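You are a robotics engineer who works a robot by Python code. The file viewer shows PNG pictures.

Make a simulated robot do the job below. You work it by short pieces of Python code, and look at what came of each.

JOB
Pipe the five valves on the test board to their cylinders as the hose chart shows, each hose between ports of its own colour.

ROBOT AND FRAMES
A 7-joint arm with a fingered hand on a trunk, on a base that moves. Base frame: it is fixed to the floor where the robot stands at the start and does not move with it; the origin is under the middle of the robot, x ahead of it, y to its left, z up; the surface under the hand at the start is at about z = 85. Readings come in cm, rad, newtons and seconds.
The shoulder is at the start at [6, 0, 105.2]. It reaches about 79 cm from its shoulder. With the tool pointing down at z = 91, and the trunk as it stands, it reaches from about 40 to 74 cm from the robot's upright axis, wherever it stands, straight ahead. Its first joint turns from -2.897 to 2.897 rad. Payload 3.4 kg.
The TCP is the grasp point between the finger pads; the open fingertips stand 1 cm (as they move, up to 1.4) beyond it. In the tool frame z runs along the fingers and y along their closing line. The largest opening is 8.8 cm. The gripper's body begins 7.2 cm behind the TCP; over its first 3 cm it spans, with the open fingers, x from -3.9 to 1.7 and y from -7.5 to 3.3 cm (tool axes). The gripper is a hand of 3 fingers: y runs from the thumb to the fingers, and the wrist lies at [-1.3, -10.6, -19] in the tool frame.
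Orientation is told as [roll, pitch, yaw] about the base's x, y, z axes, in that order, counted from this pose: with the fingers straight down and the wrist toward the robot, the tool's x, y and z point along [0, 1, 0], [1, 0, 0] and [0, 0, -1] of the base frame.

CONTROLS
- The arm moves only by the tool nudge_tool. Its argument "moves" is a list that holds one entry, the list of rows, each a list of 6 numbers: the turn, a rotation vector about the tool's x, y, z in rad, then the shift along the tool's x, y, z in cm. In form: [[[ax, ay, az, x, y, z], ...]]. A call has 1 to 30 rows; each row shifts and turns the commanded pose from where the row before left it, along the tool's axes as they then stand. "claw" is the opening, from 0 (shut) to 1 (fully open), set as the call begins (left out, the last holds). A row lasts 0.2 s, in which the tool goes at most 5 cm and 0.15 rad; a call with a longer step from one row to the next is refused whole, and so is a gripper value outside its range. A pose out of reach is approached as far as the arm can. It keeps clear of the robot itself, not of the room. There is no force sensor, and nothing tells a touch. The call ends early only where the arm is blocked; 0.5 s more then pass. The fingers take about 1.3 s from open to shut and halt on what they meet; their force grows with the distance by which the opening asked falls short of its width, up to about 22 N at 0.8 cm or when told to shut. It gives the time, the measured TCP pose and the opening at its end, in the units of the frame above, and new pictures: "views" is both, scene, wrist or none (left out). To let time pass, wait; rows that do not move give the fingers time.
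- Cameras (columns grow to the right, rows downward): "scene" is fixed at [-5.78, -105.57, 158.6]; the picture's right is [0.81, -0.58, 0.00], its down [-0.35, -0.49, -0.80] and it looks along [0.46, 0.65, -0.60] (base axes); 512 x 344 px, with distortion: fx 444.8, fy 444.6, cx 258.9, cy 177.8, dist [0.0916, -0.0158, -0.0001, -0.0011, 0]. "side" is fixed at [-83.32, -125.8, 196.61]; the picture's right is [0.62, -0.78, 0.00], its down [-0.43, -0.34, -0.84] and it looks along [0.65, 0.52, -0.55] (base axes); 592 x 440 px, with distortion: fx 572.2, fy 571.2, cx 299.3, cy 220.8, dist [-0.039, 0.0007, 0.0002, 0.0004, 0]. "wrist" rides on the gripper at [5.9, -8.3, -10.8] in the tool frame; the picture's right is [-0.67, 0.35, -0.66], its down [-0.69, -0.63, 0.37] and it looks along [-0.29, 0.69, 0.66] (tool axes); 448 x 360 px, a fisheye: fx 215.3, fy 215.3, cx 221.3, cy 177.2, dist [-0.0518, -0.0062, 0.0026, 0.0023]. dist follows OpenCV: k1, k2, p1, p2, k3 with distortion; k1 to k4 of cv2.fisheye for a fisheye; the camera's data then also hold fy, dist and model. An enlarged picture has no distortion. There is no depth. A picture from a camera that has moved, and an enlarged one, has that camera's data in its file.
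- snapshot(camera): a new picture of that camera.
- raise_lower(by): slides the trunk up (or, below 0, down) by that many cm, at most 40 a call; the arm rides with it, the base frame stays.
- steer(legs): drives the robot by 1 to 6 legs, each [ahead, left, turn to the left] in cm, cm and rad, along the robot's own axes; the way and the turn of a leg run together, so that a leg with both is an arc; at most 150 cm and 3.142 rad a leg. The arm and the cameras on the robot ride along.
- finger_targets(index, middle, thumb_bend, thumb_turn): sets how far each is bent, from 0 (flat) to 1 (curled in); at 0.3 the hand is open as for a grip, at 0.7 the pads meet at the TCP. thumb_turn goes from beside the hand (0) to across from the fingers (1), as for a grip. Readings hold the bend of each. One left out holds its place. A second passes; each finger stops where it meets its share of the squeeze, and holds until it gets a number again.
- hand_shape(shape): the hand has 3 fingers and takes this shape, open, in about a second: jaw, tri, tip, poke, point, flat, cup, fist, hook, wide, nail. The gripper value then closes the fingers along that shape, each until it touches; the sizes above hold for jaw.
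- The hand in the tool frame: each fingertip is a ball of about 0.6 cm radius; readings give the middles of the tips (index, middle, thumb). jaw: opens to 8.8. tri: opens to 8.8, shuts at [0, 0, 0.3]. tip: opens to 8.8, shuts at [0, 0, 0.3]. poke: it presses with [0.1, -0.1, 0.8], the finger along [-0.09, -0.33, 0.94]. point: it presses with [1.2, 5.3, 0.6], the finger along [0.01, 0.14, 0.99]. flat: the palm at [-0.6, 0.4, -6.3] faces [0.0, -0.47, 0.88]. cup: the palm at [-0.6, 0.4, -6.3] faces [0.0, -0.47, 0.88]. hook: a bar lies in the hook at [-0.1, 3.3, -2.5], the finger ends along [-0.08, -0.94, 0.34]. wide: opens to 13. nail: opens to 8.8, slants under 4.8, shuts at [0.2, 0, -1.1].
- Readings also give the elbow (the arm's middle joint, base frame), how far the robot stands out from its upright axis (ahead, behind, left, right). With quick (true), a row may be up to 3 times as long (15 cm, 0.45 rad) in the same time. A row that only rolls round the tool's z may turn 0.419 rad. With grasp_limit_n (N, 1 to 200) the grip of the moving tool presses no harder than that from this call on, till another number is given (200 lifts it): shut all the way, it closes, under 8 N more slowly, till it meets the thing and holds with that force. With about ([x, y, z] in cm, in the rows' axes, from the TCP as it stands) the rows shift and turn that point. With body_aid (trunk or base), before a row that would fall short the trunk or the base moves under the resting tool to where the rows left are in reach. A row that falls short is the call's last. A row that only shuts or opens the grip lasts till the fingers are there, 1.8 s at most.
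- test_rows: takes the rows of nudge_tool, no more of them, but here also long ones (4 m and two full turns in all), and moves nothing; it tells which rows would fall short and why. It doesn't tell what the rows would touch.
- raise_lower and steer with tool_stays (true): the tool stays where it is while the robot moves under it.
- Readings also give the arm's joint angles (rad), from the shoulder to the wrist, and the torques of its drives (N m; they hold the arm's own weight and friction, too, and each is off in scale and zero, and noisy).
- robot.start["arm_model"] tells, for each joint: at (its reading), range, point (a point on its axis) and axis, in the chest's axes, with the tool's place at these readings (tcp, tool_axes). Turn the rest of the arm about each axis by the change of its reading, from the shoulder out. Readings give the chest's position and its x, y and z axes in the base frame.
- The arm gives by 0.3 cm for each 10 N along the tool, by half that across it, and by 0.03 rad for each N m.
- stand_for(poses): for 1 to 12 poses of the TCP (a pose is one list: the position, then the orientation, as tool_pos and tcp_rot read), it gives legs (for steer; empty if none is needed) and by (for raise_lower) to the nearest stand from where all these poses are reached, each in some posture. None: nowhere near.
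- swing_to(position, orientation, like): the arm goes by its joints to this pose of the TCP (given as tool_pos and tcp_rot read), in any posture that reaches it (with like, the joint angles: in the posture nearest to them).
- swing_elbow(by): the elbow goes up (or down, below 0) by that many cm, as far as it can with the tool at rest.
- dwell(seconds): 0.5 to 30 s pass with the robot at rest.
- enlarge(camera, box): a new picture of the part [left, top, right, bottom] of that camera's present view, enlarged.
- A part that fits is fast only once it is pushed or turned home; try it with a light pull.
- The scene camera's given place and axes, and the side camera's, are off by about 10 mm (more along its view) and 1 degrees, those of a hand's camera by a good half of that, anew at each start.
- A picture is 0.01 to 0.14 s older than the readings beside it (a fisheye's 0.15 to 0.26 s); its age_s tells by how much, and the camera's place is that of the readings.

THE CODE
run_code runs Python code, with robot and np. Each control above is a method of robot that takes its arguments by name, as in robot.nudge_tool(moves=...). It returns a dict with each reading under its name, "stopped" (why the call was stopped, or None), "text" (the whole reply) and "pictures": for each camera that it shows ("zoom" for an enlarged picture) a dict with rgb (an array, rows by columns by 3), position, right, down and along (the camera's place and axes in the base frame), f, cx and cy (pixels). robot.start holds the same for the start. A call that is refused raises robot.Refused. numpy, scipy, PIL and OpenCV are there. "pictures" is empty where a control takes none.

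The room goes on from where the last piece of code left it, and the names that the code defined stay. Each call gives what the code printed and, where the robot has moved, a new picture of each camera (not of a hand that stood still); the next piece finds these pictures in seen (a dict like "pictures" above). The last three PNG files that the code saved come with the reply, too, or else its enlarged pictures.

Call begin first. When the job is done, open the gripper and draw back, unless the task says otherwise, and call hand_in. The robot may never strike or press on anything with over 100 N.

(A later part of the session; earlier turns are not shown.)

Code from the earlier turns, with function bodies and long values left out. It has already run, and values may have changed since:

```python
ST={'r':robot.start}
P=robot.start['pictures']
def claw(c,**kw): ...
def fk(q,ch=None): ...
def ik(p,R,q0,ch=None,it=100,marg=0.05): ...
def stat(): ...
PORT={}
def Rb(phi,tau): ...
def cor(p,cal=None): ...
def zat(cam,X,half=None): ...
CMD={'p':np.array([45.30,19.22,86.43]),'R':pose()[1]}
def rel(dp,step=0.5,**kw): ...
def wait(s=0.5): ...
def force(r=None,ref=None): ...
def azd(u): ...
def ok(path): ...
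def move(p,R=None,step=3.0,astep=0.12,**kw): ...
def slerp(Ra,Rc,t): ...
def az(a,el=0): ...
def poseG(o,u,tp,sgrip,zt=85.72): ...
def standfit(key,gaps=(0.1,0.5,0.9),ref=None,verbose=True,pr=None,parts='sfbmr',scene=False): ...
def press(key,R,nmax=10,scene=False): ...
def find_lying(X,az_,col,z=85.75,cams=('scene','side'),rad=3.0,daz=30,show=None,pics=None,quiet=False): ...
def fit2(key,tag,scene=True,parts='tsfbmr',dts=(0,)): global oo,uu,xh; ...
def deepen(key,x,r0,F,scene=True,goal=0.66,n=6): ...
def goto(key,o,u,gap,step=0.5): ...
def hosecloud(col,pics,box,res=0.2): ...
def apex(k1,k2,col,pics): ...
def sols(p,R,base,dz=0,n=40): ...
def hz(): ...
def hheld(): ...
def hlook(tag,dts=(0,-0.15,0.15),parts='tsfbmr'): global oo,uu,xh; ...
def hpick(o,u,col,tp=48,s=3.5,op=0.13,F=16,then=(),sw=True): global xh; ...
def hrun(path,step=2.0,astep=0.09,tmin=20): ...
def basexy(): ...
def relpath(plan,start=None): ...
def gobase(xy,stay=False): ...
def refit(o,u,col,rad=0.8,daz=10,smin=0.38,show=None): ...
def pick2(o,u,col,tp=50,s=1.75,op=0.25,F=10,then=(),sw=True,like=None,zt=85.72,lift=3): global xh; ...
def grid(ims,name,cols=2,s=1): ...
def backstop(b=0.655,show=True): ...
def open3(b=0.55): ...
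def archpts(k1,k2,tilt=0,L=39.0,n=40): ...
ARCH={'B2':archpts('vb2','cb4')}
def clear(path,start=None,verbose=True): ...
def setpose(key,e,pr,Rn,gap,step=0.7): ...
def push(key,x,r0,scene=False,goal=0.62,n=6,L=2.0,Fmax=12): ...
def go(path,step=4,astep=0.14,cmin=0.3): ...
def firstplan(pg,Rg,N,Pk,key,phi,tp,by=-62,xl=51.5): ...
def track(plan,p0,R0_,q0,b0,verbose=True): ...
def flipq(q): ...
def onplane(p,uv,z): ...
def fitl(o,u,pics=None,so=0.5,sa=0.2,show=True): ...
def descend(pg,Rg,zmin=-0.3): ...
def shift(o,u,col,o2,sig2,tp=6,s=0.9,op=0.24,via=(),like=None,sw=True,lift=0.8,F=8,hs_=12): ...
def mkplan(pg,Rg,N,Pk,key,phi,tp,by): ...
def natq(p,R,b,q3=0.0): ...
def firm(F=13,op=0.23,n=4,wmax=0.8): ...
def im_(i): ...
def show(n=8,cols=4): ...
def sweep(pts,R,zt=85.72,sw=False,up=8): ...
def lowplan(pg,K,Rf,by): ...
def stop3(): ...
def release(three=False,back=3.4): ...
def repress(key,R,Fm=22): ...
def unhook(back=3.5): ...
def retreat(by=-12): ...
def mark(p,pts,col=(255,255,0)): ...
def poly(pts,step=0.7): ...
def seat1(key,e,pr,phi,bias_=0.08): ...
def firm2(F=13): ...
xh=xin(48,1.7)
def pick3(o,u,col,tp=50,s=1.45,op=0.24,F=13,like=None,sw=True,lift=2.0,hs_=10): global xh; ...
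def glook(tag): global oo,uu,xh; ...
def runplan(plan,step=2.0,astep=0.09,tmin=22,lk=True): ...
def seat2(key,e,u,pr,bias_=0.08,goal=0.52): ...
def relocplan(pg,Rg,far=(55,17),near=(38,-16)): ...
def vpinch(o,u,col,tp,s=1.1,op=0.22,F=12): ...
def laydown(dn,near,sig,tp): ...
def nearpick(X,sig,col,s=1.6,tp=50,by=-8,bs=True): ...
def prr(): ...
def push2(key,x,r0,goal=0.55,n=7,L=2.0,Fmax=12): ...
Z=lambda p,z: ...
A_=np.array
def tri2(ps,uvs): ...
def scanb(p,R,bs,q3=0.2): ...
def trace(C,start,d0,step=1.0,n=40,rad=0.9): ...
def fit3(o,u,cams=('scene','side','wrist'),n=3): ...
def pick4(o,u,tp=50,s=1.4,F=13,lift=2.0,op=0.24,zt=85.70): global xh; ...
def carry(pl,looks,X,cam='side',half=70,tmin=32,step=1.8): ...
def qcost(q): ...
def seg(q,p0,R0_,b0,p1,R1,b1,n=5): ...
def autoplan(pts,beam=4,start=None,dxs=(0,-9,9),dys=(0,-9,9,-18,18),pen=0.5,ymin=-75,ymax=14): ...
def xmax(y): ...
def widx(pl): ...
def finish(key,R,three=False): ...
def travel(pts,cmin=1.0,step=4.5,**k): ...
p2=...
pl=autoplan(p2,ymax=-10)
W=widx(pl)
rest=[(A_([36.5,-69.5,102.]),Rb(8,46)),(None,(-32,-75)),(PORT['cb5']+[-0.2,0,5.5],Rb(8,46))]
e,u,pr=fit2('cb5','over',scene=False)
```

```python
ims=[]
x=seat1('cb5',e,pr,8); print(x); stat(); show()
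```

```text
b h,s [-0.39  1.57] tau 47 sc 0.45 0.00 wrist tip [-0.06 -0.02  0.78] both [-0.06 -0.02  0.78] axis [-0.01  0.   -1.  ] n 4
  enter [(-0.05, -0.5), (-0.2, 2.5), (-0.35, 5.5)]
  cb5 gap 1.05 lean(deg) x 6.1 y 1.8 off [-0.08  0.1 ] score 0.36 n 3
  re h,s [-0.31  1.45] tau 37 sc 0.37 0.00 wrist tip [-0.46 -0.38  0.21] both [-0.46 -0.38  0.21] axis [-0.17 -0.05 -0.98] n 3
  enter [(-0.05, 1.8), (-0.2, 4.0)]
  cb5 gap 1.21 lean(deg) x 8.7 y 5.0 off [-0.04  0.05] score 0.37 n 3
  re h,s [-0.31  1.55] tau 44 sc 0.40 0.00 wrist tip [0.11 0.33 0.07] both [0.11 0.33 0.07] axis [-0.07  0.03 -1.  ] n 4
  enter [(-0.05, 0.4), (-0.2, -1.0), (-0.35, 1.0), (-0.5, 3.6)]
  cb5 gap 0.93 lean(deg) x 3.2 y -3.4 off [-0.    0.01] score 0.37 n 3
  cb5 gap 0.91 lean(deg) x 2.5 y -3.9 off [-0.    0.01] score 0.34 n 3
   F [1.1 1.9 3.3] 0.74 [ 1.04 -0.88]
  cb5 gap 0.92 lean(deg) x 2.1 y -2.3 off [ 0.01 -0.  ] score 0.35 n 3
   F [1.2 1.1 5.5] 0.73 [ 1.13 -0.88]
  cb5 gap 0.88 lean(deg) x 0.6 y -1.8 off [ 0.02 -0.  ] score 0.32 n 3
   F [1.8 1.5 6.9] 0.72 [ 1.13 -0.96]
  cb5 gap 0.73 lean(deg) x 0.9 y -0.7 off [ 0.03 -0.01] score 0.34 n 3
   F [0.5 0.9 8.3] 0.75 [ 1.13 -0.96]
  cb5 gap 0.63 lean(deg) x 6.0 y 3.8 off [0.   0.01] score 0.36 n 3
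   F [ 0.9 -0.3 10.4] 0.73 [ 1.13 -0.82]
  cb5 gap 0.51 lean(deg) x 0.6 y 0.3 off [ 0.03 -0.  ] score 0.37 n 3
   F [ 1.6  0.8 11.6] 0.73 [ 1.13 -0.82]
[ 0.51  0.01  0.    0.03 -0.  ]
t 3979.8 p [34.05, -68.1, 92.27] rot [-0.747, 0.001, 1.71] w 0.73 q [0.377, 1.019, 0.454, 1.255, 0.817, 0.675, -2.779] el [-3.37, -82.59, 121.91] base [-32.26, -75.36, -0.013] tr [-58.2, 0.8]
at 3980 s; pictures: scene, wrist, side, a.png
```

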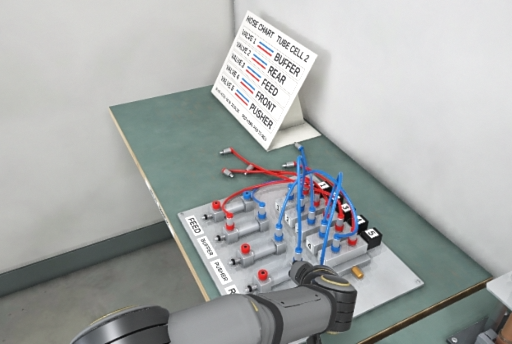

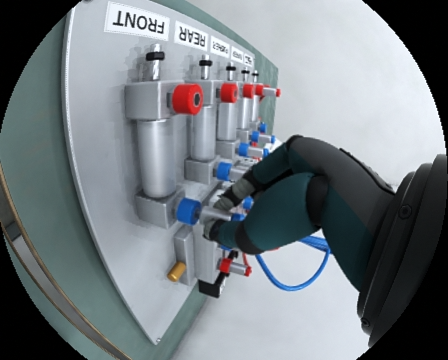

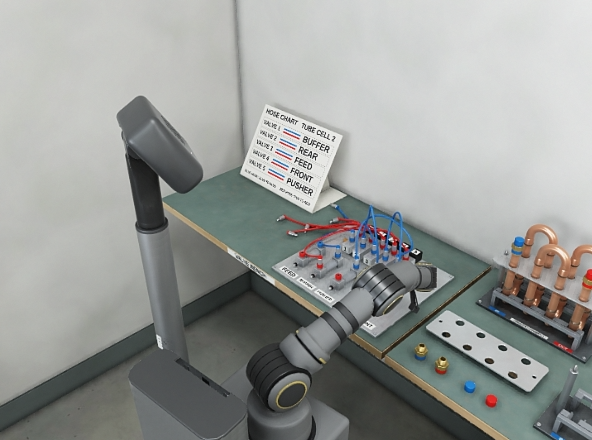

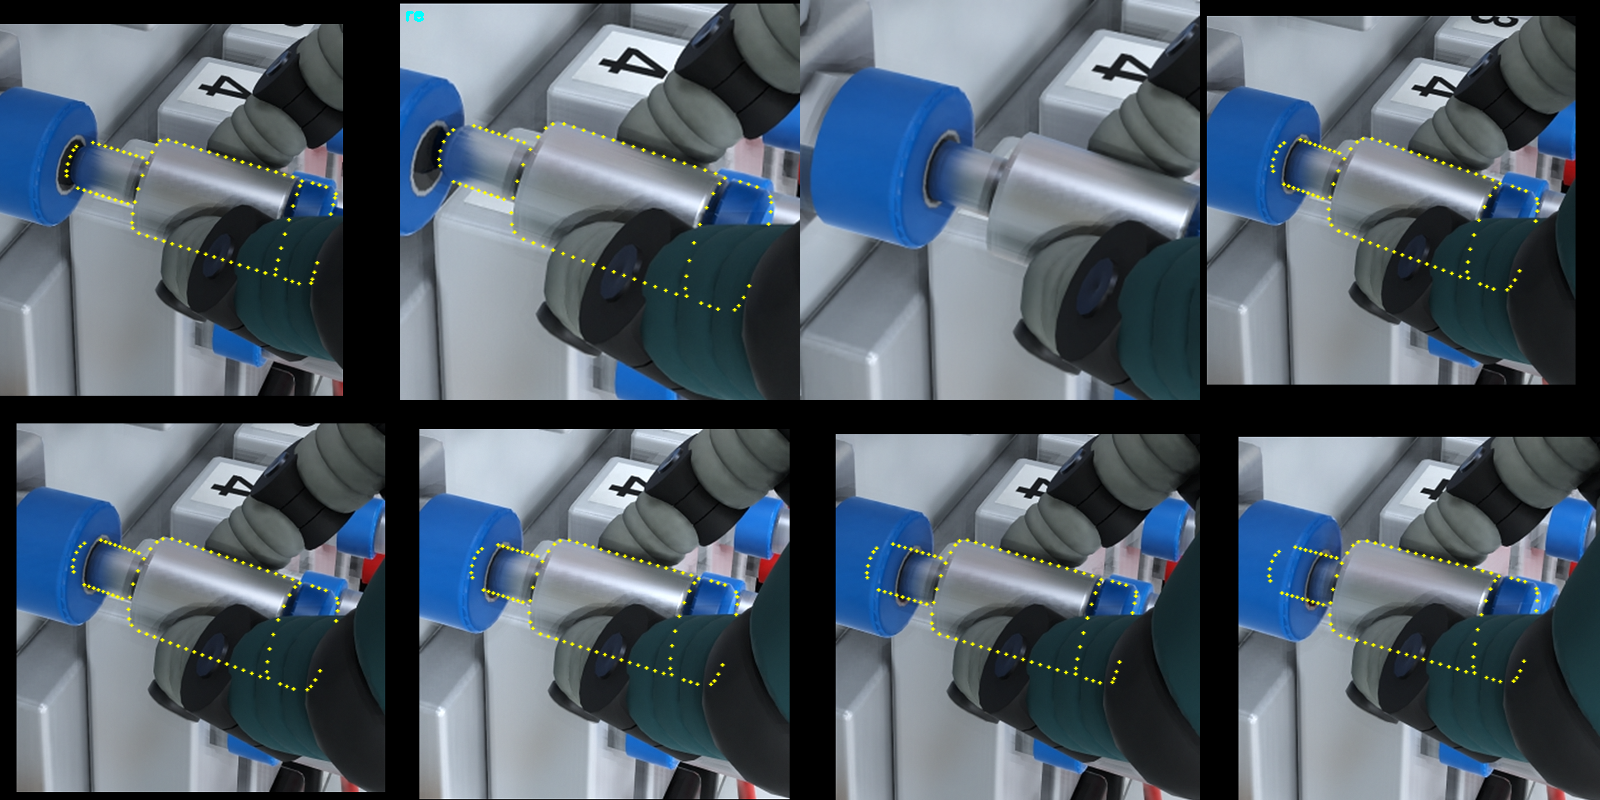

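```python
ims=[]
x=finish('cb5',Rb(8,50)); stat(); show()
```

```text
cb5 gap 0.45 lean(deg) x 3.3 y 2.5 off [0.   0.02] score 0.39 n 3
  cb5 gap 0.56 lean(deg) x -0.4 y 0.7 off [-0.02 -0.04] score 0.56 n 3
  press 0 over 0.59 F [-1.  1. 13.] gap 0.50 lean 3.5 -3.2 [0.16, 0.68, 0.44]
  press 1 over 0.55 F [-1.  2. 10.] gap 0.21 lean 2.1 -1.4 [0.16, 0.79, 0.46]
  press 2 over 0.61 F [ 0.  2. 12.] gap 0.02 lean 2.2 -1.7 [0.14, 0.67, 0.44]
  press 3 over 0.81 F [ 1.  2. 17.] gap -0.01 lean 0.8 -1.1 [0.09, 0.79, 0.41]
  cb5 gap 0.07 lean(deg) x 1.0 y -1.8 off [-0.01 -0.08] score 0.60 n 3
  cb5 gap 0.03 lean(deg) x 1.1 y -0.6 off [-0.01 -0.07] score 0.50 n 3
t 4006.0 p [30.55, -69.21, 96.1] rot [-0.703, 0.0, 1.71] w 2.04 q [0.428, 0.822, 0.44, 1.442, 0.84, 0.719, -2.737] el [-6.44, -82.84, 126.6] base [-32.26, -75.36, -0.013] tr [-58.2, 0.8]
at 4006 s; pictures: scene, wrist, side, a.png
```

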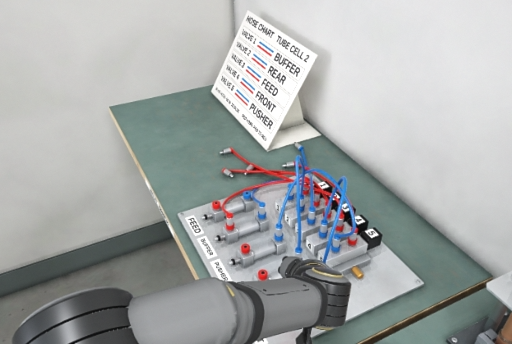

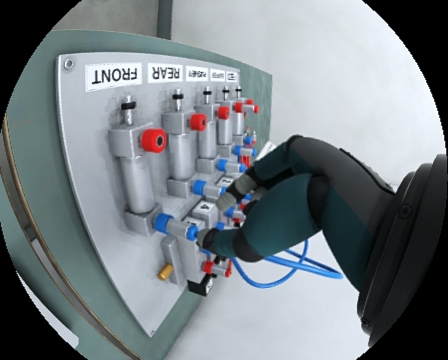

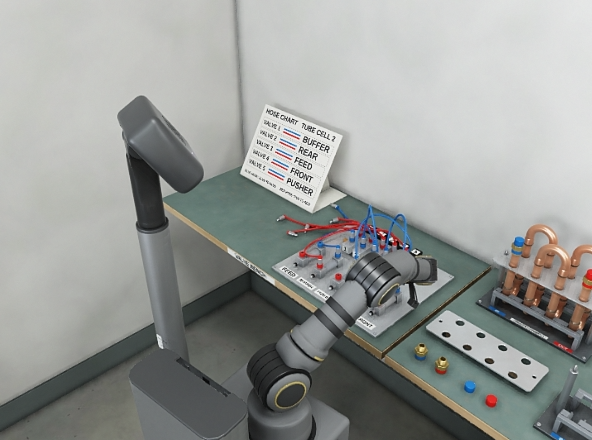

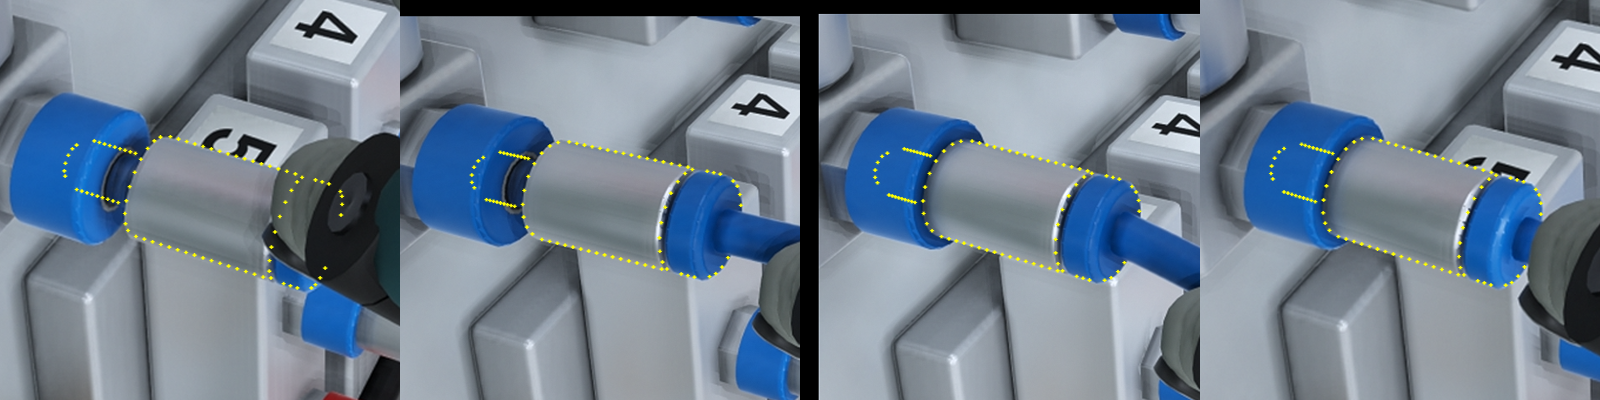

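```python
ims=[]
x=press('cb5',Rb(8,50)); unhook(); wait(); x,im=standfit('cb5',[0.0],scene=False); ims.append(im)
move(CMD['p']+[-2,0,1],step=1.5); wait(); x,im=standfit('cb5',[0.0],scene=False); ims.append(im); show()
```

```text
cb5 gap 1.18 lean(deg) x -10.6 y -8.0 off [ 0.05 -0.08] score 0.23 n 3
no plug seen
  cb5 gap 0.01 lean(deg) x 0.9 y -1.0 off [-0.02 -0.04] score 0.57 n 3
  cb5 gap -0.01 lean(deg) x 1.7 y -0.8 off [-0.02 -0.02] score 0.56 n 3
at 4013 s; pictures: scene, wrist, side, a.png
```

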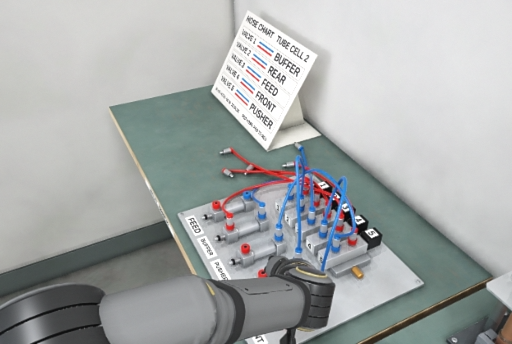

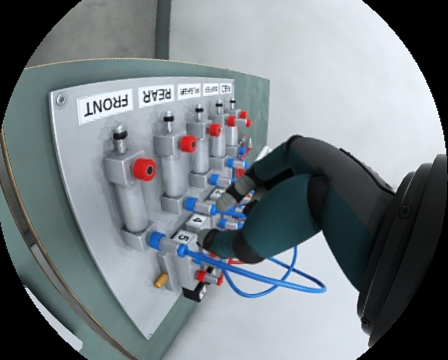

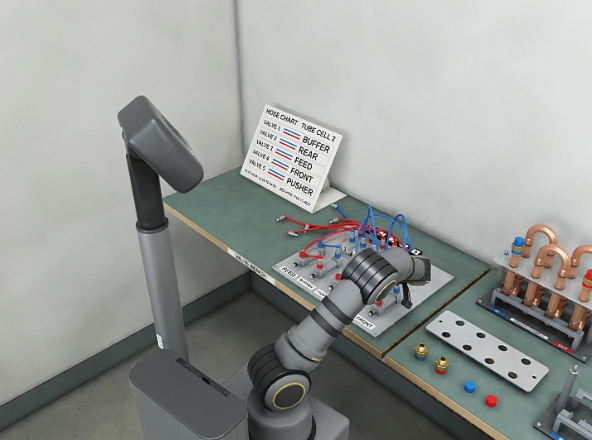

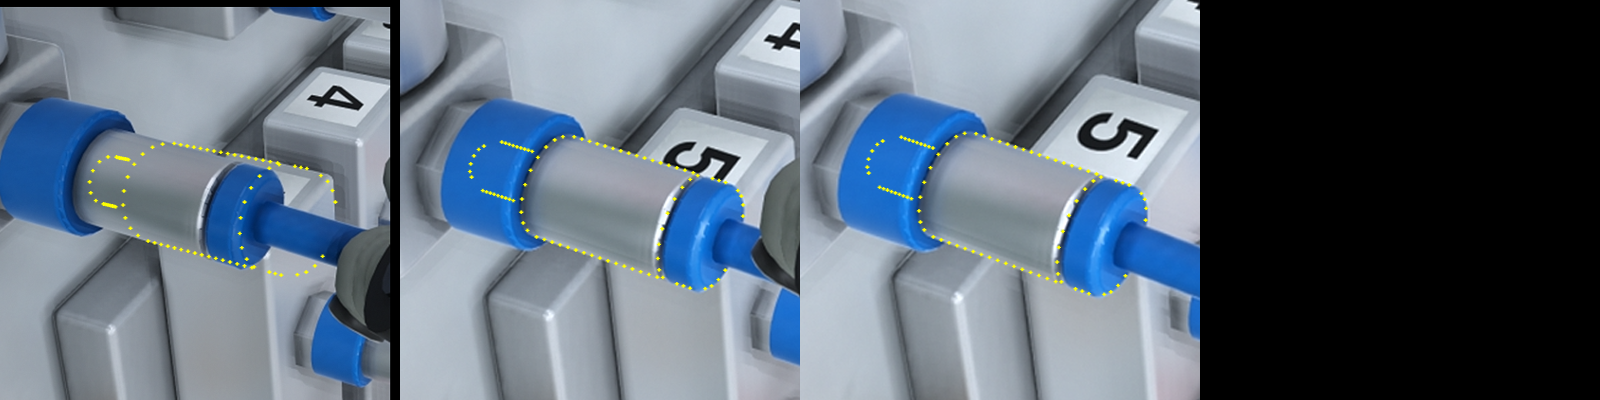

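```python
ims=[]
ARCH['B4']=archpts('vb4','cb5',tilt=0)
print(travel([(A_([23,-69,106.]),Rb(5,50)),(A_([24,-55,114.]),Rb(0,58)),(A_([30,-32,114.]),Rb(-20,75)),(A_([42,-20,110.]),Rb(-120,92))],ymax=-10))
stat()
X=A_([46,-55,99.]); ps=[zat('scene',X,62),zat('side',X,56),zat('wrist',X,70)]
grid([p['rgb'] for p in ps],'a.png',3)
```

```text
plan cost 2.0 q [-0.37  0.62  0.19  1.1  -0.72  1.13  1.25] [(-36.0, -75.0), 1, 2, (-27.0, -57.0), 4, (-18.0, -39.0), 6]
base [-35.69, -74.71, -0.013] None
base [-26.96, -57.34, -0.009] None
base [-18.71, -38.88, -0.011] None
True
t 4031.2 p [41.9, -20.05, 110.02] rot [0.037, 0.001, -0.519] w 1.98 q [-0.478, 0.639, 0.002, 1.07, -0.581, 1.094, 1.187] el [4.07, -30.55, 130.11] base [-18.72, -38.89, -0.011] tr [-58.2, 0.8]
at 4031 s; pictures: scene, wrist, side, a.png
```

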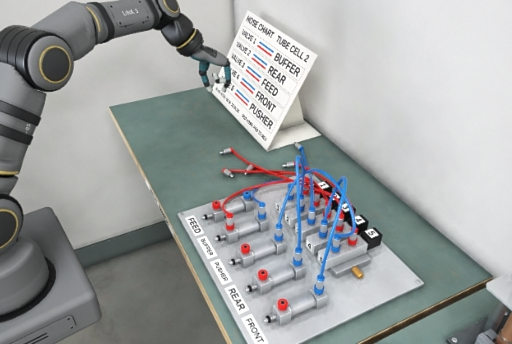

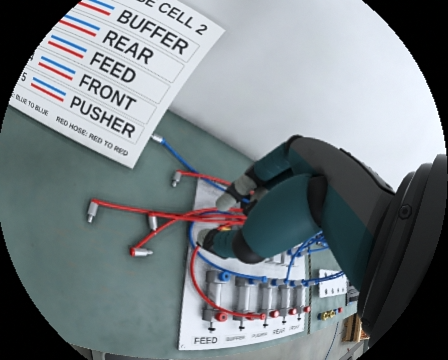

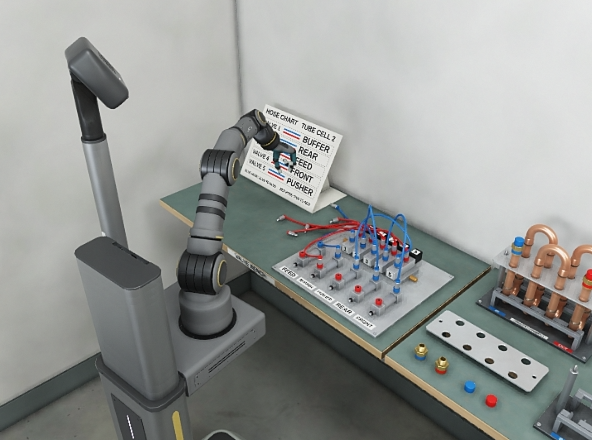

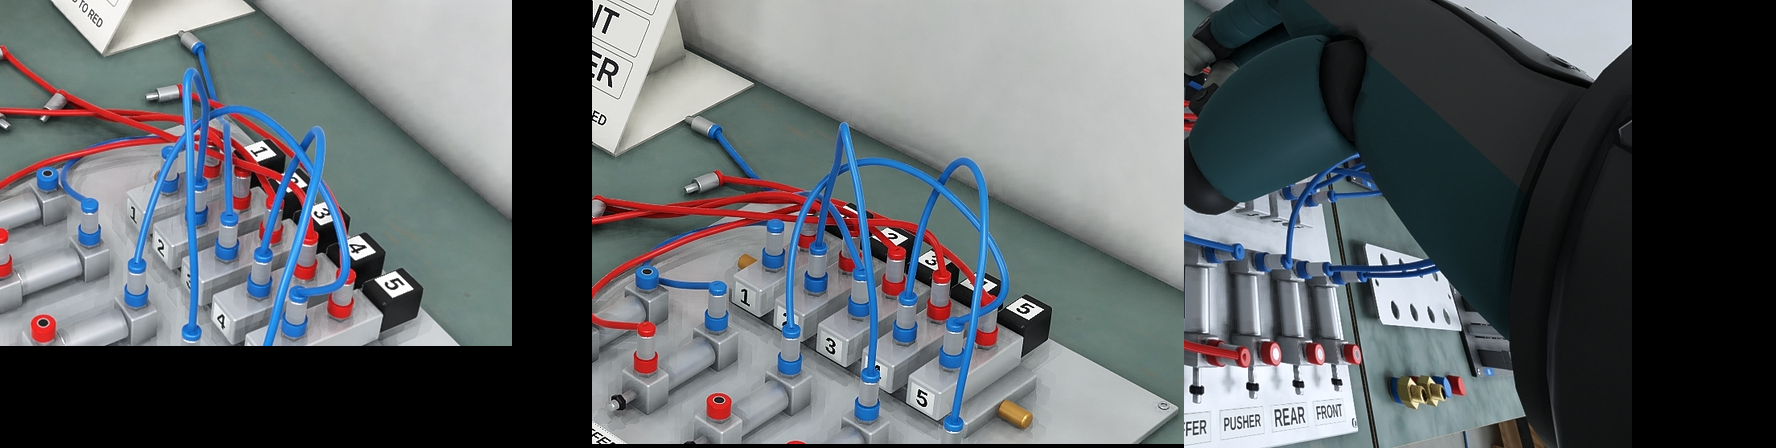

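```python
ims=[]
Cb=hosecloud('b',ps[:2],[(33,57),(-70,-44),(94,112)],res=0.25)
t4=trace(Cb,PORT['vb4']+[0.2,0,4],(0.2,0,1),n=40); t5=trace(Cb,PORT['vb5']+[2,-0.5,2.9],(1,0,0.2),n=40)
print('B4',t4[::3].round(0).tolist()); print('B5',t5[::3].round(0).tolist())
ims+=[mark(p,np.vstack([t4,t5])) for p in ps[:2]]
print(travel([(A_([54,-28,104.]),Rb(-90,90)),(A_([59.5,-31,97.]),Rb(-90,88))],ymax=-15)); wait(); stat()
X=A_([60,-31,86.5]); ps=[zat('scene',X,28),zat('side',X,30),zat('wrist',X,60)]; ims+=ps
Cr=hosecloud('r',ps,[(55,64),(-40,-27),(85.2,93)]); tr_=trace(Cr,(60.5,-30,86),(0,-1,0.3),n=10); print(tr_.round(1)); ims.append(mark(ps[2],tr_)); show()
```

```text
B4 [[44.0, -58.0, 96.0], [45.0, -58.0, 99.0], [46.0, -58.0, 102.0], [47.0, -59.0, 105.0], [45.0, -61.0, 107.0], [43.0, -63.0, 109.0], [41.0, -64.0, 110.0], [38.0, -66.0, 112.0]]
B5 [[45.0, -64.0, 94.0]]
plan cost 0.5 q [-0.07  0.91  0.14  1.04 -0.38  0.58  0.36] [(-9.7, -38.9), 1, 2]
base [-9.41, -38.91, -0.012] None
True
t 4036.6 p [59.68, -31.18, 96.96] rot [-0.033, -0.001, -0.002] w 1.98 q [-0.072, 0.913, 0.138, 1.035, -0.379, 0.583, 0.354] el [19.08, -37.01, 124.07] base [-9.42, -38.91, -0.012] tr [-58.2, 0.8]
[[ 59.9 -29.7  86.1]
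 [ 60.2 -31.1  86.2]
 [ 60.1 -31.9  86.5]
 [ 60.3 -33.3  86.7]
 [ 60.2 -34.4  87. ]
 [ 60.1 -35.2  87.5]
 [ 60.  -36.1  87.6]
 [ 60.1 -37.4  87.5]
 [ 60.  -38.2  87.8]
 [ 59.9 -39.   88.1]]
at 4037 s; pictures: scene, wrist, side, a.png
```

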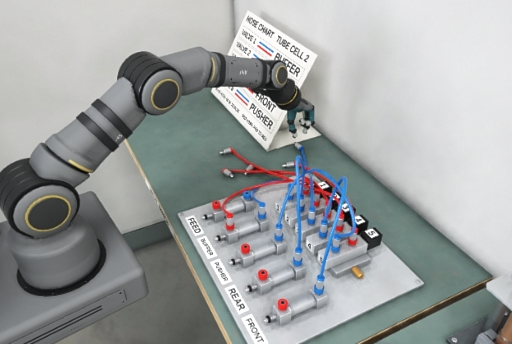

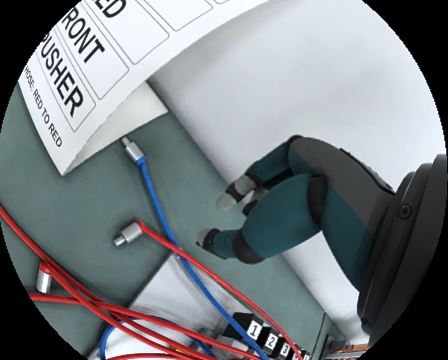

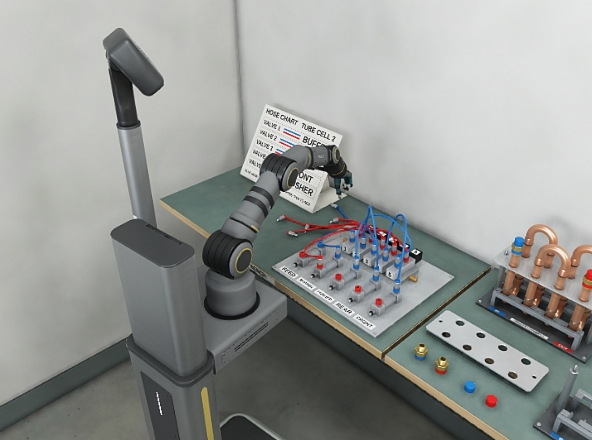

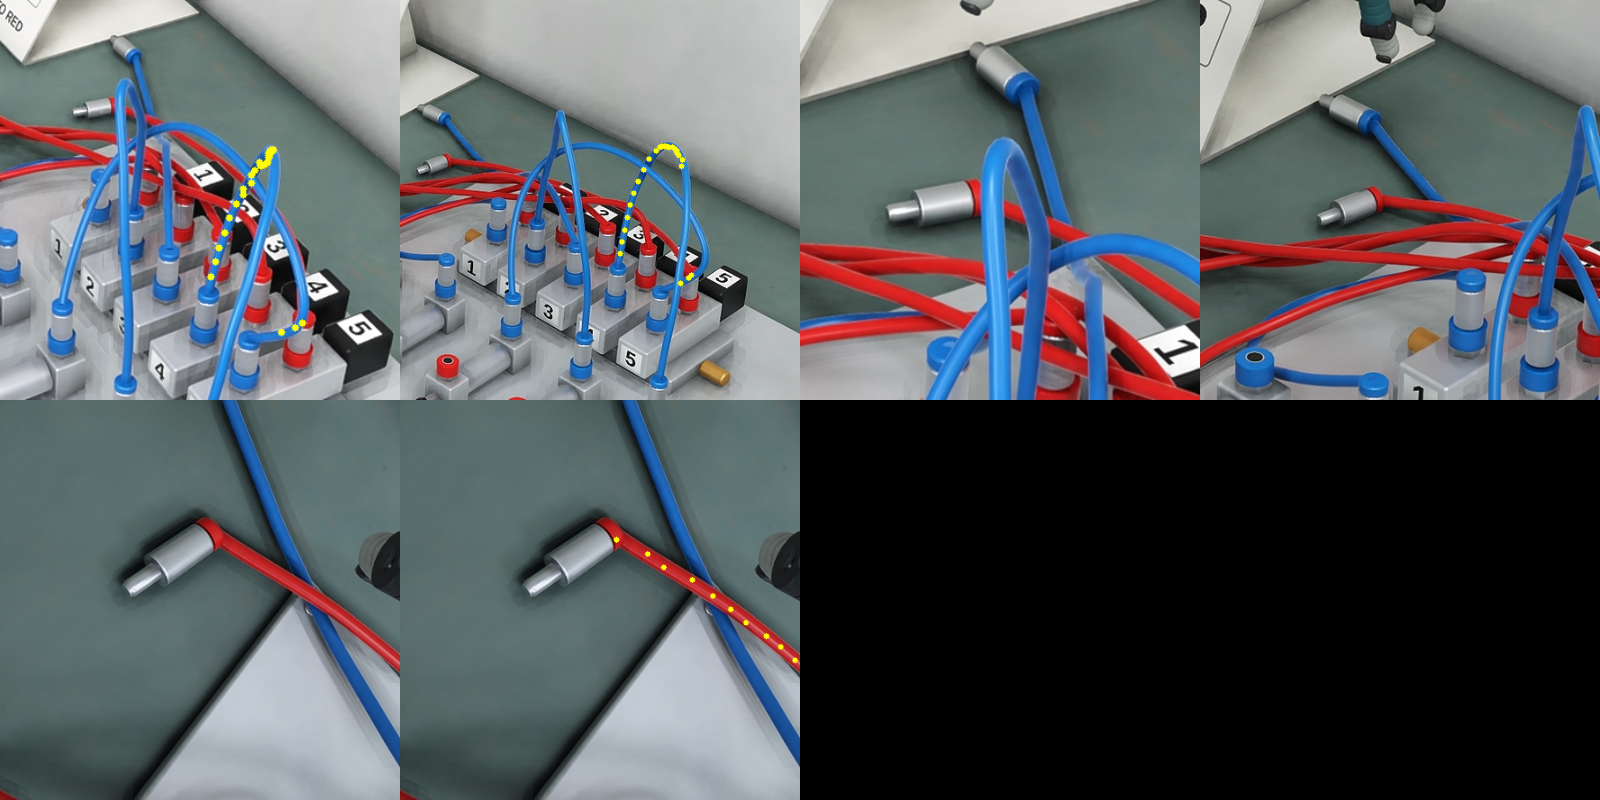

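```python
ims=[]
ARCH['B4']=poly([(44.2,-58.1,94.5),(45,-58,99),(46.3,-58.2,103),(46,-60,106.5),(43.5,-62.5,108),(39.5,-65,106.5),(36,-67,101),(34.5,-68,93.2)])
ARCH['B5']=poly([(36.7,-52.5,93.2),(39,-50,97.5),(43.5,-47.8,100.5),(47.5,-49.5,102),(50,-55,102),(51,-61,99),(48.5,-64.5,95.5),(43.5,-62.8,94.5)])
ARCH.pop('R3')
Ps=[cor(P['scene']),cor(P['side'])]
ct=tri2(Ps,[(319,54),(342,136)]); cb_=tri2(Ps,[(268,150),(312,213)]); ct2=tri2(Ps,[(248,11),(266,105)]); print(ct,cb_,ct2)
ARCH['chart']=np.vstack([poly([cb_+f*(ct2-ct),ct+f*(ct2-ct)],1.0) for f in np.linspace(0,1,30)])
X=A_([58.5,-29,85.75]); o,u=find_lying(X,168,'r',rad=1.2,daz=14,pics=[zat('side',X),zat('wrist',X,36)],show=ims)
def pg_(ring,sig,tp,s,dz=0): 
    p,R=poseG(np.r_[ring[:2],85.75]+2.6*az(sig),az(sig),tp,s); return p+[0,0,dz],R
ring=o-2.6*u; print(ring)
pth=[pg_(ring,azd(u),-9,0.65,8),pg_(ring,azd(u),-9,0.65),pg_(ring,azd(u),-9,0.65,1),pg_((59,-29),120,0,0.65,1.5),pg_((57.5,-28.8),70,10,0.65,1.5),pg_((56.3,-28.7),25,16,0.65,1.5),pg_((56.3,-28.7),25,16,0.65,0),pg_((56.3,-28.7),25,16,0.65,8),pg_((56.3,-28.7),25,46,1.3,9),pg_((56.3,-28.7),25,46,1.3,0)]
clear(pth); track([(None,(-4,-28))]+pth,CMD['p'],CMD['R'],np.array(ST['r']['joint angles']),basexy()); show()
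```

```text
[ 74.76 -19.75 110.42] [ 59.02 -18.39  84.55] [ 78.77  20.31 111.02]
plug [ 57.69 -28.59  85.75] az 162.5 scores 3.3 0.45
[ 60.17 -29.37  85.75]
clear [(0, 4.5, 'tips', 'B3'), (1, 1.7, 'cam', 'V1'), (2, 1.8, 'cam', 'V1'), (3, 2.0, 'thb', 'B3'), (4, 1.4, 'idx', 'B3'), (5, 0.4, 'idx', 'B3'), (6, -0.1, 'idx', 'B3'), (7, -0.0, 'idx', 'B3'), (8, 5.1, 'tips', 'B3'), (9, 1.0, 'body', 'V1')]
0 e 0.000 [ 0.25  0.67  0.25  1.46 -0.31  0.39  0.13]
1 e 0.000 [ 0.69  1.19  1.04  1.09 -0.36  0.95 -1.38]
2 e 0.000 [ 0.67  1.35  0.99  1.06 -0.4   0.84 -1.46]
3 e 0.000 [ 0.67  1.33  0.99  1.07 -0.4   0.85 -1.45]
4 e 0.000 [ 0.56  1.02  0.67  1.41 -0.27  0.36 -0.6 ]
5 e 0.000 [-0.15  0.81 -0.17  1.6   0.14  0.09  0.33]
6 e 0.000 [-0.81  1.16 -0.96  1.51  0.51  0.44  1.22]
7 e 0.000 [-0.8   1.19 -0.95  1.5   0.52  0.42  1.23]
8 e 0.000 [-0.86  1.03 -1.04  1.53  0.46  0.55  1.18]
9 e 0.000 [-0.69  0.71 -0.69  1.95  0.53 -0.26  1.17]
10 e 0.000 [-0.56  0.96 -0.53  1.86  0.5  -0.44  1.28]
at 4037 s; pictures: a.png
```

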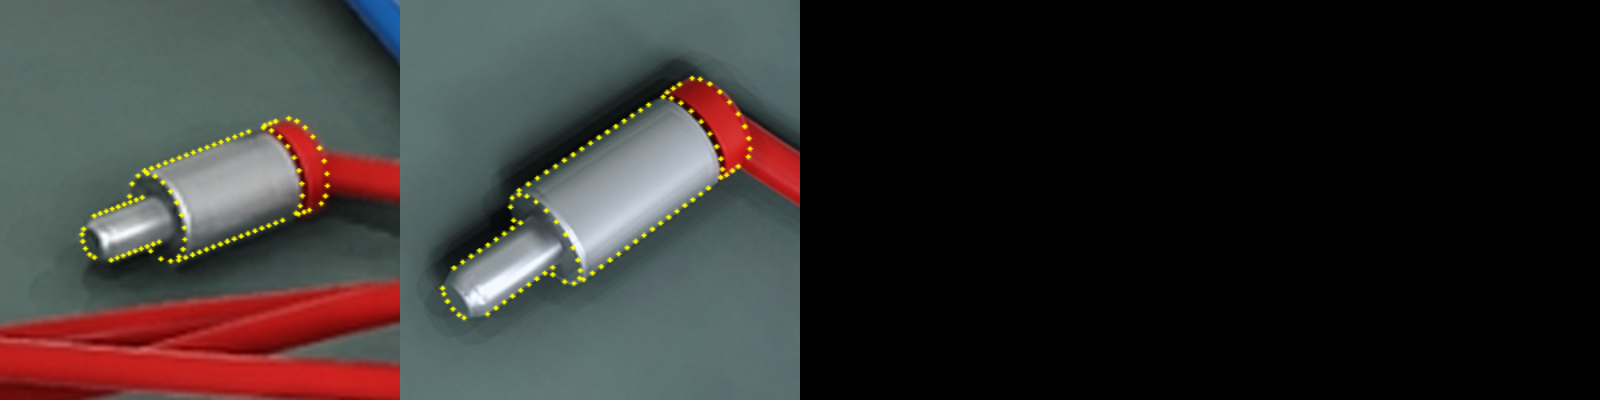

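```python
ims=[]
ARCH['B3']=poly([(44.8,-53.4,94.5),(47,-51,96),(50,-46,94.5),(54,-42,92),(58,-37.5,88),(60.5,-34,86.2),(63,-30,85.5),(66.5,-24.5,85.7)])
def turn(o,u,col,tp0,wps,s=0.65,op=0.22,F=11):
    "pinch a lying plug from above; wps: (ring xy, sigma, tp, lift); lay it at the last one"
    pg,Rg=poseG(o,u,tp0,s); claw(op)
    if not travel([(pg+[0,0,8],Rg)],cmin=0.3,pen=0.2): return None
    wait(); o,u,sc=refit(o,u,col,rad=0.8,daz=12,smin=0.33,show=ims)
    if sc<0.33: print('no clear view'); return None
    pg,Rg=poseG(o,u,tp0,s); pts=[pg_(r_,sg,tp,s,dz) for r_,sg,tp,dz in wps]; pd,Rd=pg_(*wps[-1][:3],s)
    if not ok([(pg,Rg)]): return None
    descend(pg,Rg,-0.05); claw(0.0,grasp_limit_n=F); wait(); ims.append(hz()['rgb']); T_=np.array(ST['r']['fingertips']); print('  w',ST['r']['width'],T_[0,1]-T_[2,1])
    rel([0,0,1.0],step=0.4); pl=autoplan(pts+[(pd,Rd)],pen=0.4)
    if pl is None: rel([0,0,-1],step=0.4); claw(0.27); rel([0,0,8]); return None
    runplan(pl[:-1],step=1.2,astep=0.1,lk=False); r0=move(pd+[0,0,1.0],Rd,step=0.6); ims.append(hz()['rgb'])
    for z in (0.6,0.35,0.12):
        r=move(pd+[0,0,z],Rd,step=0.25)
        if force(r,r0)[2]>4: print('  touch at',z); break
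    claw(0.25); rel([0,0,8],step=2); wait()
    o,u,sc=refit(np.r_[wps[-1][0],85.75]+2.6*az(wps[-1][1]),az(wps[-1][1]),col,rad=1.0,daz=16,smin=0.33,show=ims); return o,u
runplan([(None,(-5,-33))])
r_=turn(o,u,'r',-12,[((59.5,-29.3),130,-8,1.5),((58.5,-29),90,-4,1.5),((57.2,-28.8),55,0,1.5),((56.3,-28.7),22,2,1.5)]); print(r_)
ims.append(zat('side',A_([57,-28,87.]),36)); stat(); show()
```

```text
base [-5.18, -33.24, -0.011] None
plan cost 0.7 q [ 0.62  1.17  1.04  1.15 -0.41  0.82 -1.29] [0]
  refit [ 57.64 -28.62] az 162.4 sc 0.65
  touch [(-0.02, -0.0), (-0.1, 2.6)] tips [85.81 85.84]
  w 1.02 2.12
plan cost 2.5 q [-0.53  1.19 -0.49  1.01 -0.23  0.93  1.67] [(-8.3, -51.2), 1, 2, (-8.3, -42.2), 4, (-5.2, -33.2), 6, 7]
base [-7.99, -50.73, -0.008] None
base [-8.38, -42.49, -0.015] None
base [-5.18, -33.06, -0.012] None
  refit [ 58.39 -27.54] az 49.7 sc 0.60
(array([ 58.39, -27.54,  85.75]), array([0.65, 0.76, 0.  ]))
t 4074.7 p [58.17, -28.04, 93.97] rot [0.031, -0.002, -1.184] w 2.51 q [-0.553, 1.056, -0.562, 0.995, -0.178, 1.059, 1.546] el [22.33, -21.94, 121.18] base [-5.18, -33.07, -0.012] tr [-58.2, 0.8]
at 4075 s; pictures: scene, wrist, side, a.png
```

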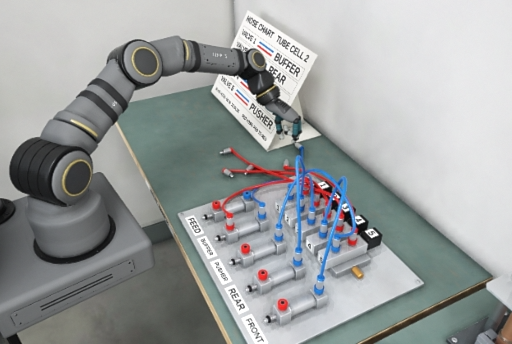

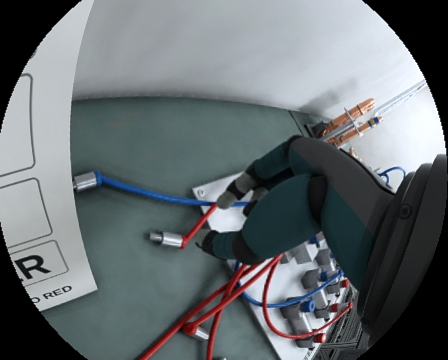

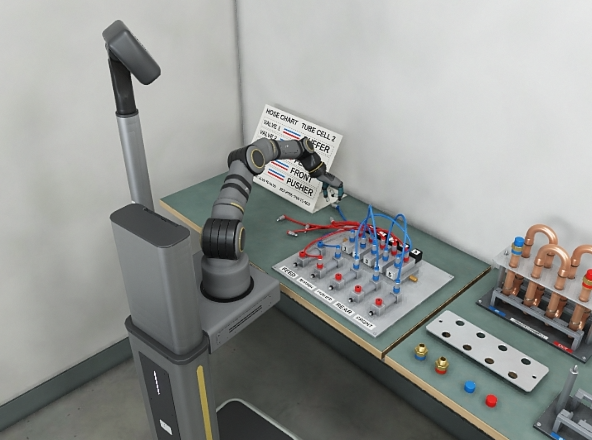

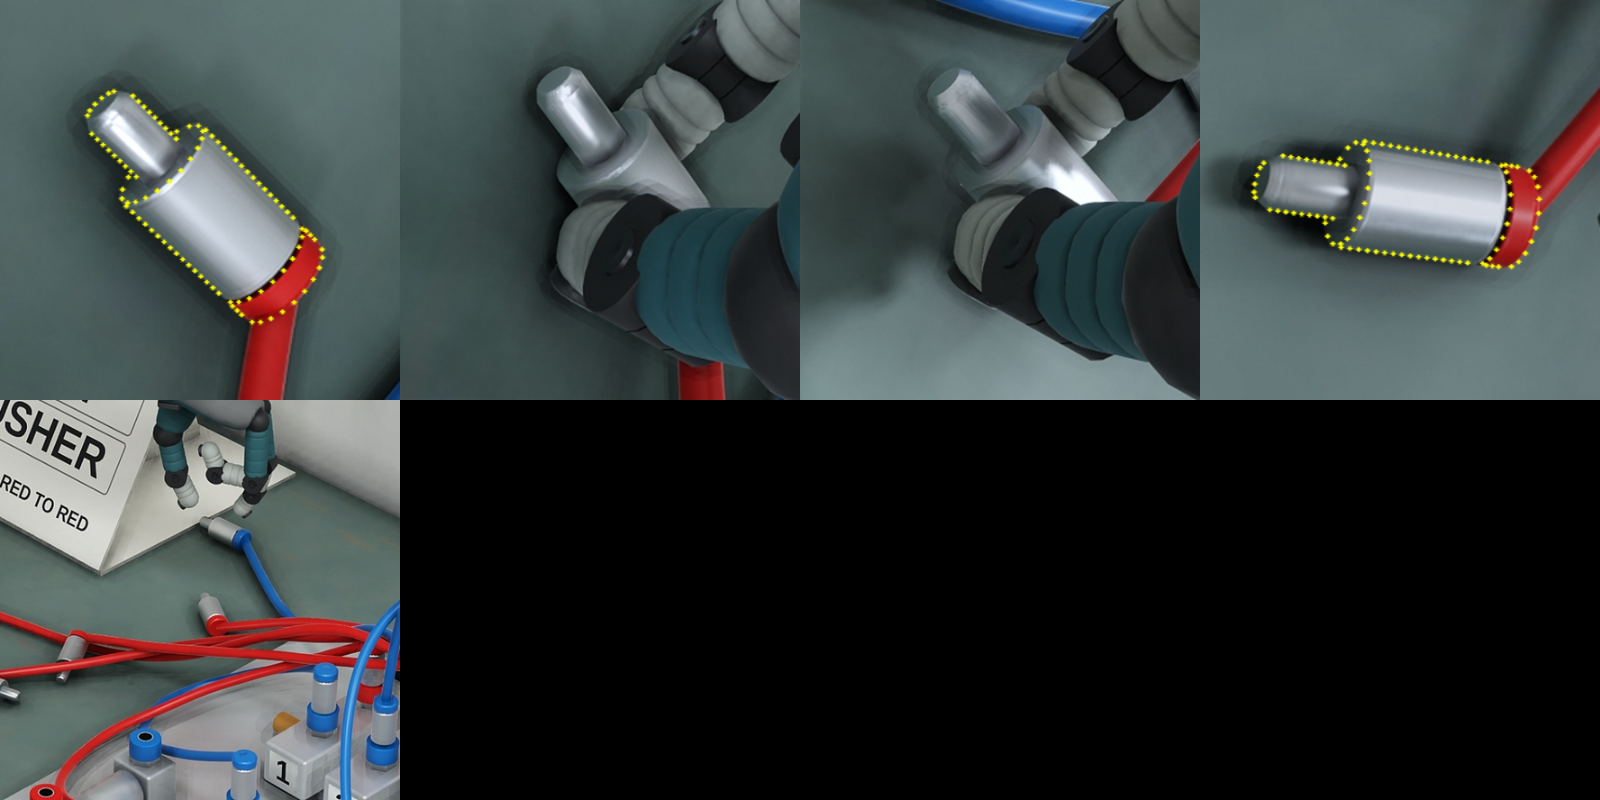

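```python
ims=[]
o,u=r_; pg,Rg=poseG(o,u,44,1.3,85.70)
def route3(p0,R0_):
    return [(p0+[0,-0.6,3],R0_),(A_([58,-33,96.]),Rb(-110,110)),(A_([57,-42,107.]),Rb(-70,75)),(A_([56,-55,114.]),Rb(-30,54)),(A_([53,-68,113.]),Rb(0,46)),(A_([44,-77,108.]),Rb(8,45)),(A_([32,-76,103.]),Rb(0,45)),(A_([26,-66,100.]),Rb(-10,45)),(A_([27.5,-55,98.]),Rb(-15,45)),(PORT['cr3']+[0,0,5.5],Rb(-15,45)),(PORT['cr3']+[0,0,2],Rb(-15,43))]
clear([(pg+[0,0,9],Rg),(pg,Rg)]+route3(pg,Rg))
pl=autoplan([(pg+[0,0,9],Rg),(pg,Rg)]+route3(pg,Rg),ymax=-15)
if pl:
    W=widx(pl); print(runplan(pl[:W[0]+1]+[s_ for s_ in pl[W[0]+1:W[1]]],step=3,astep=0.14,lk=False))
    print(pick3(o,u,'r',tp=44,s=1.3,op=0.23,sw=False,lift=1.5))
    if xh is not None: print(glook('re'))
    stat(); show()
```

```text
clear [(0, 5.9, 'body', 'V1'), (1, -0.5, 'body', 'V1'), (2, -0.5, 'body', 'V1'), (3, 1.2, 'body', 'V1'), (4, 7.3, 'tips', 'B3'), (5, 7.1, 'cam', 'B2'), (6, 7.8, 'cam', 'B2'), (7, 6.7, 'idx', 'B4'), (8, 6.7, 'idx', 'B4'), (9, 6.1, 'tips', 'B4'), (10, 6.5, 'tips', 'B2'), (11, 5.3, 'idx', 'V1'), (12, 3.0, 'idx', 'V1')]
plan cost 6.3 q [ 0.86  0.55  0.08  2.06 -1.73 -0.93 -0.41] [0, (-3.6, -15.1), 2, 3, 4, 5, (-5.1, -33.1), 7, (-8.3, -51.1), 9, 10, 11, (-17.3, -42.1), 13, (-17.3, -33.1), 15, 16, 17]
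base [-3.65, -15.19, -0.007] None
True
  refit [ 58.41 -27.52] az 49.5 sc 0.59
  touch [(0.14, 1.4), (0.06, 3.1)] tips [85.72 85.83]
  light 0.36 firm 0.34 [[0.1, 0.87, 0.39], [-0.08, -1.23, 0.29]]
lift h,s [-0.36  1.73] tau,psi [45. -1.] sc 0.47 w 0.34 axis [ 0.63  0.78 -0.03]
True
re h,s [-0.38  1.73] tau,psi [45. -1.] sc 0.46 w 0.34
0.4649449417374457
t 4095.3 p [57.3, -28.64, 87.53] rot [0.765, -0.003, -0.706] w 0.34 q [0.312, 0.885, -0.124, 1.702, -0.862, -0.553, 1.611] el [23.17, -22.61, 124.68] base [-3.66, -15.21, -0.007] tr [-58.2, 0.8]
at 4095 s; pictures: scene, wrist, side, a.png
```

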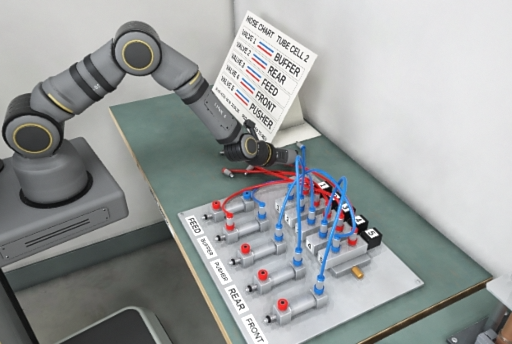

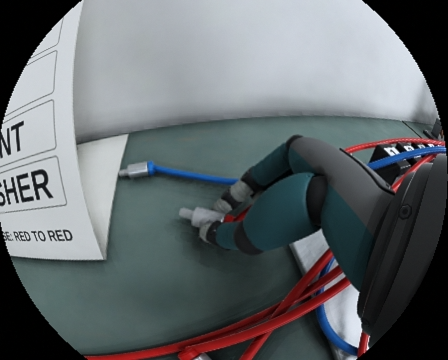

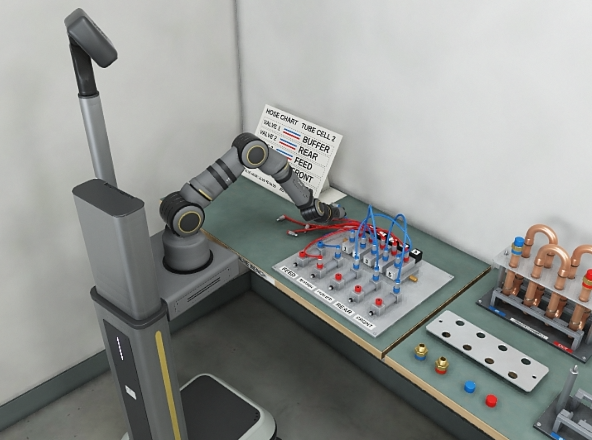

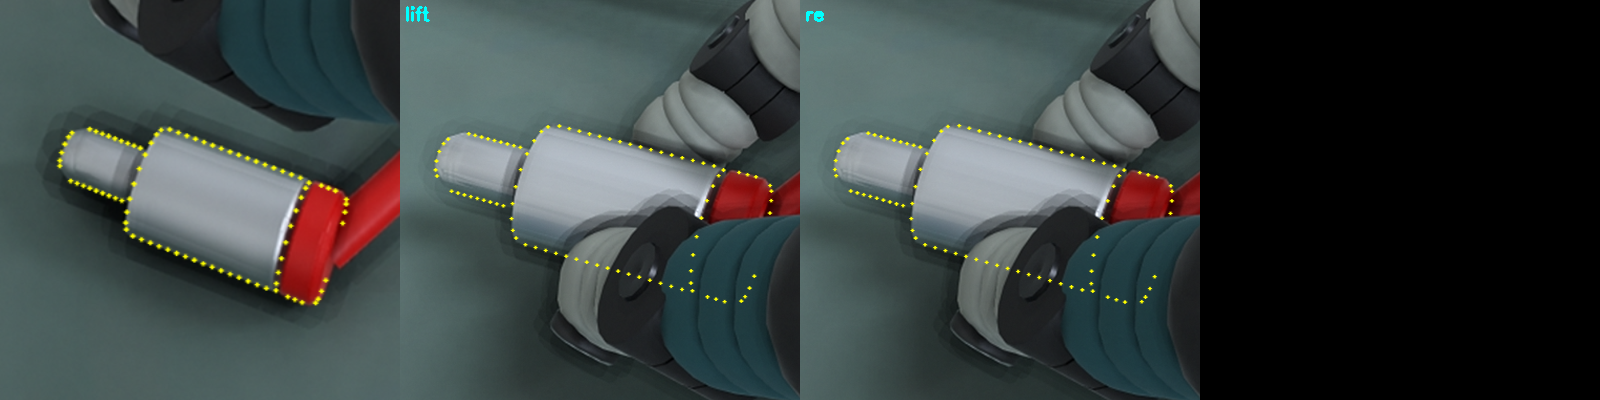

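```python
ims=[]
def armclear(pl):
    bn=basexy(); b=bn.copy(); q=np.array(ST['r']['joint angles']); p,R=CMD['p'],CMD['R']; A=np.vstack(list(ARCH.values())); best=(99,-1)
    for i,s in enumerate(pl):
        b1,p1,R1=(np.array(s[1],float),p,R) if s[0] is None else (b,np.array(s[0],float),s[1])
        for t in (0.25,0.5,0.75,1):
            d=np.r_[b+(b1-b)*t-bn,0]; q,e=ik(p+(p1-p)*t-d,slerp(R,R1,t),q,it=25,marg=0.02); J=np.array(fk(q)[2])+d
            for f in np.linspace(0,1,8):
                c=np.linalg.norm(A-(J[3]+(J[5]-J[3])*f),axis=1).min()-5.5
                if c<best[0]: best=(round(float(c),1),i)
        b,p,R=b1,p1,R1
    print('forearm clear',best); return best[0]
pts=route3(CMD['p'],CMD['R']); pts[0]=(CMD['p']+[0,-0.6,2],CMD['R'])
pl=autoplan(pts,ymax=-15); W=widx(pl)
if armclear(pl)>1:
    print(carry(pl[:W[4]+1],W[1:5],(50,-52,102),cam='scene',half=85,step=1.6)); stat(); show()
```

```text
plan cost 2.3 q [ 0.82  0.55  0.04  2.06 -1.71 -0.95 -0.41] [0, 1, 2, (-5.1, -33.2), 4, (-8.3, -51.2), 6, 7, 8, (-17.3, -42.2), 10, (-17.3, -33.2), 12, 13, 14]
forearm clear (6.3, 0)
w1 h,s [-0.36  1.71] tau,psi [44. -1.] sc 0.44 w 0.29
w2 h,s [-0.39  1.73] tau,psi [43. -1.] sc 0.48 w 0.29
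base [-5.61, -33.56, -0.008] None
w4 h,s [-0.53  1.71] tau,psi [37.  0.] sc 0.42 w 0.29
grip changed 4
False
t 4109.4 p [56.02, -55.15, 113.88] rot [-0.631, 0.001, 1.049] w 0.29 q [0.384, 0.609, -0.283, 1.1, -2.147, -1.087, 0.965] el [16.69, -40.85, 130.33] base [-5.61, -33.54, -0.008] tr [-58.1, 0.9]
at 4109 s; pictures: scene, wrist, side, a.png
```

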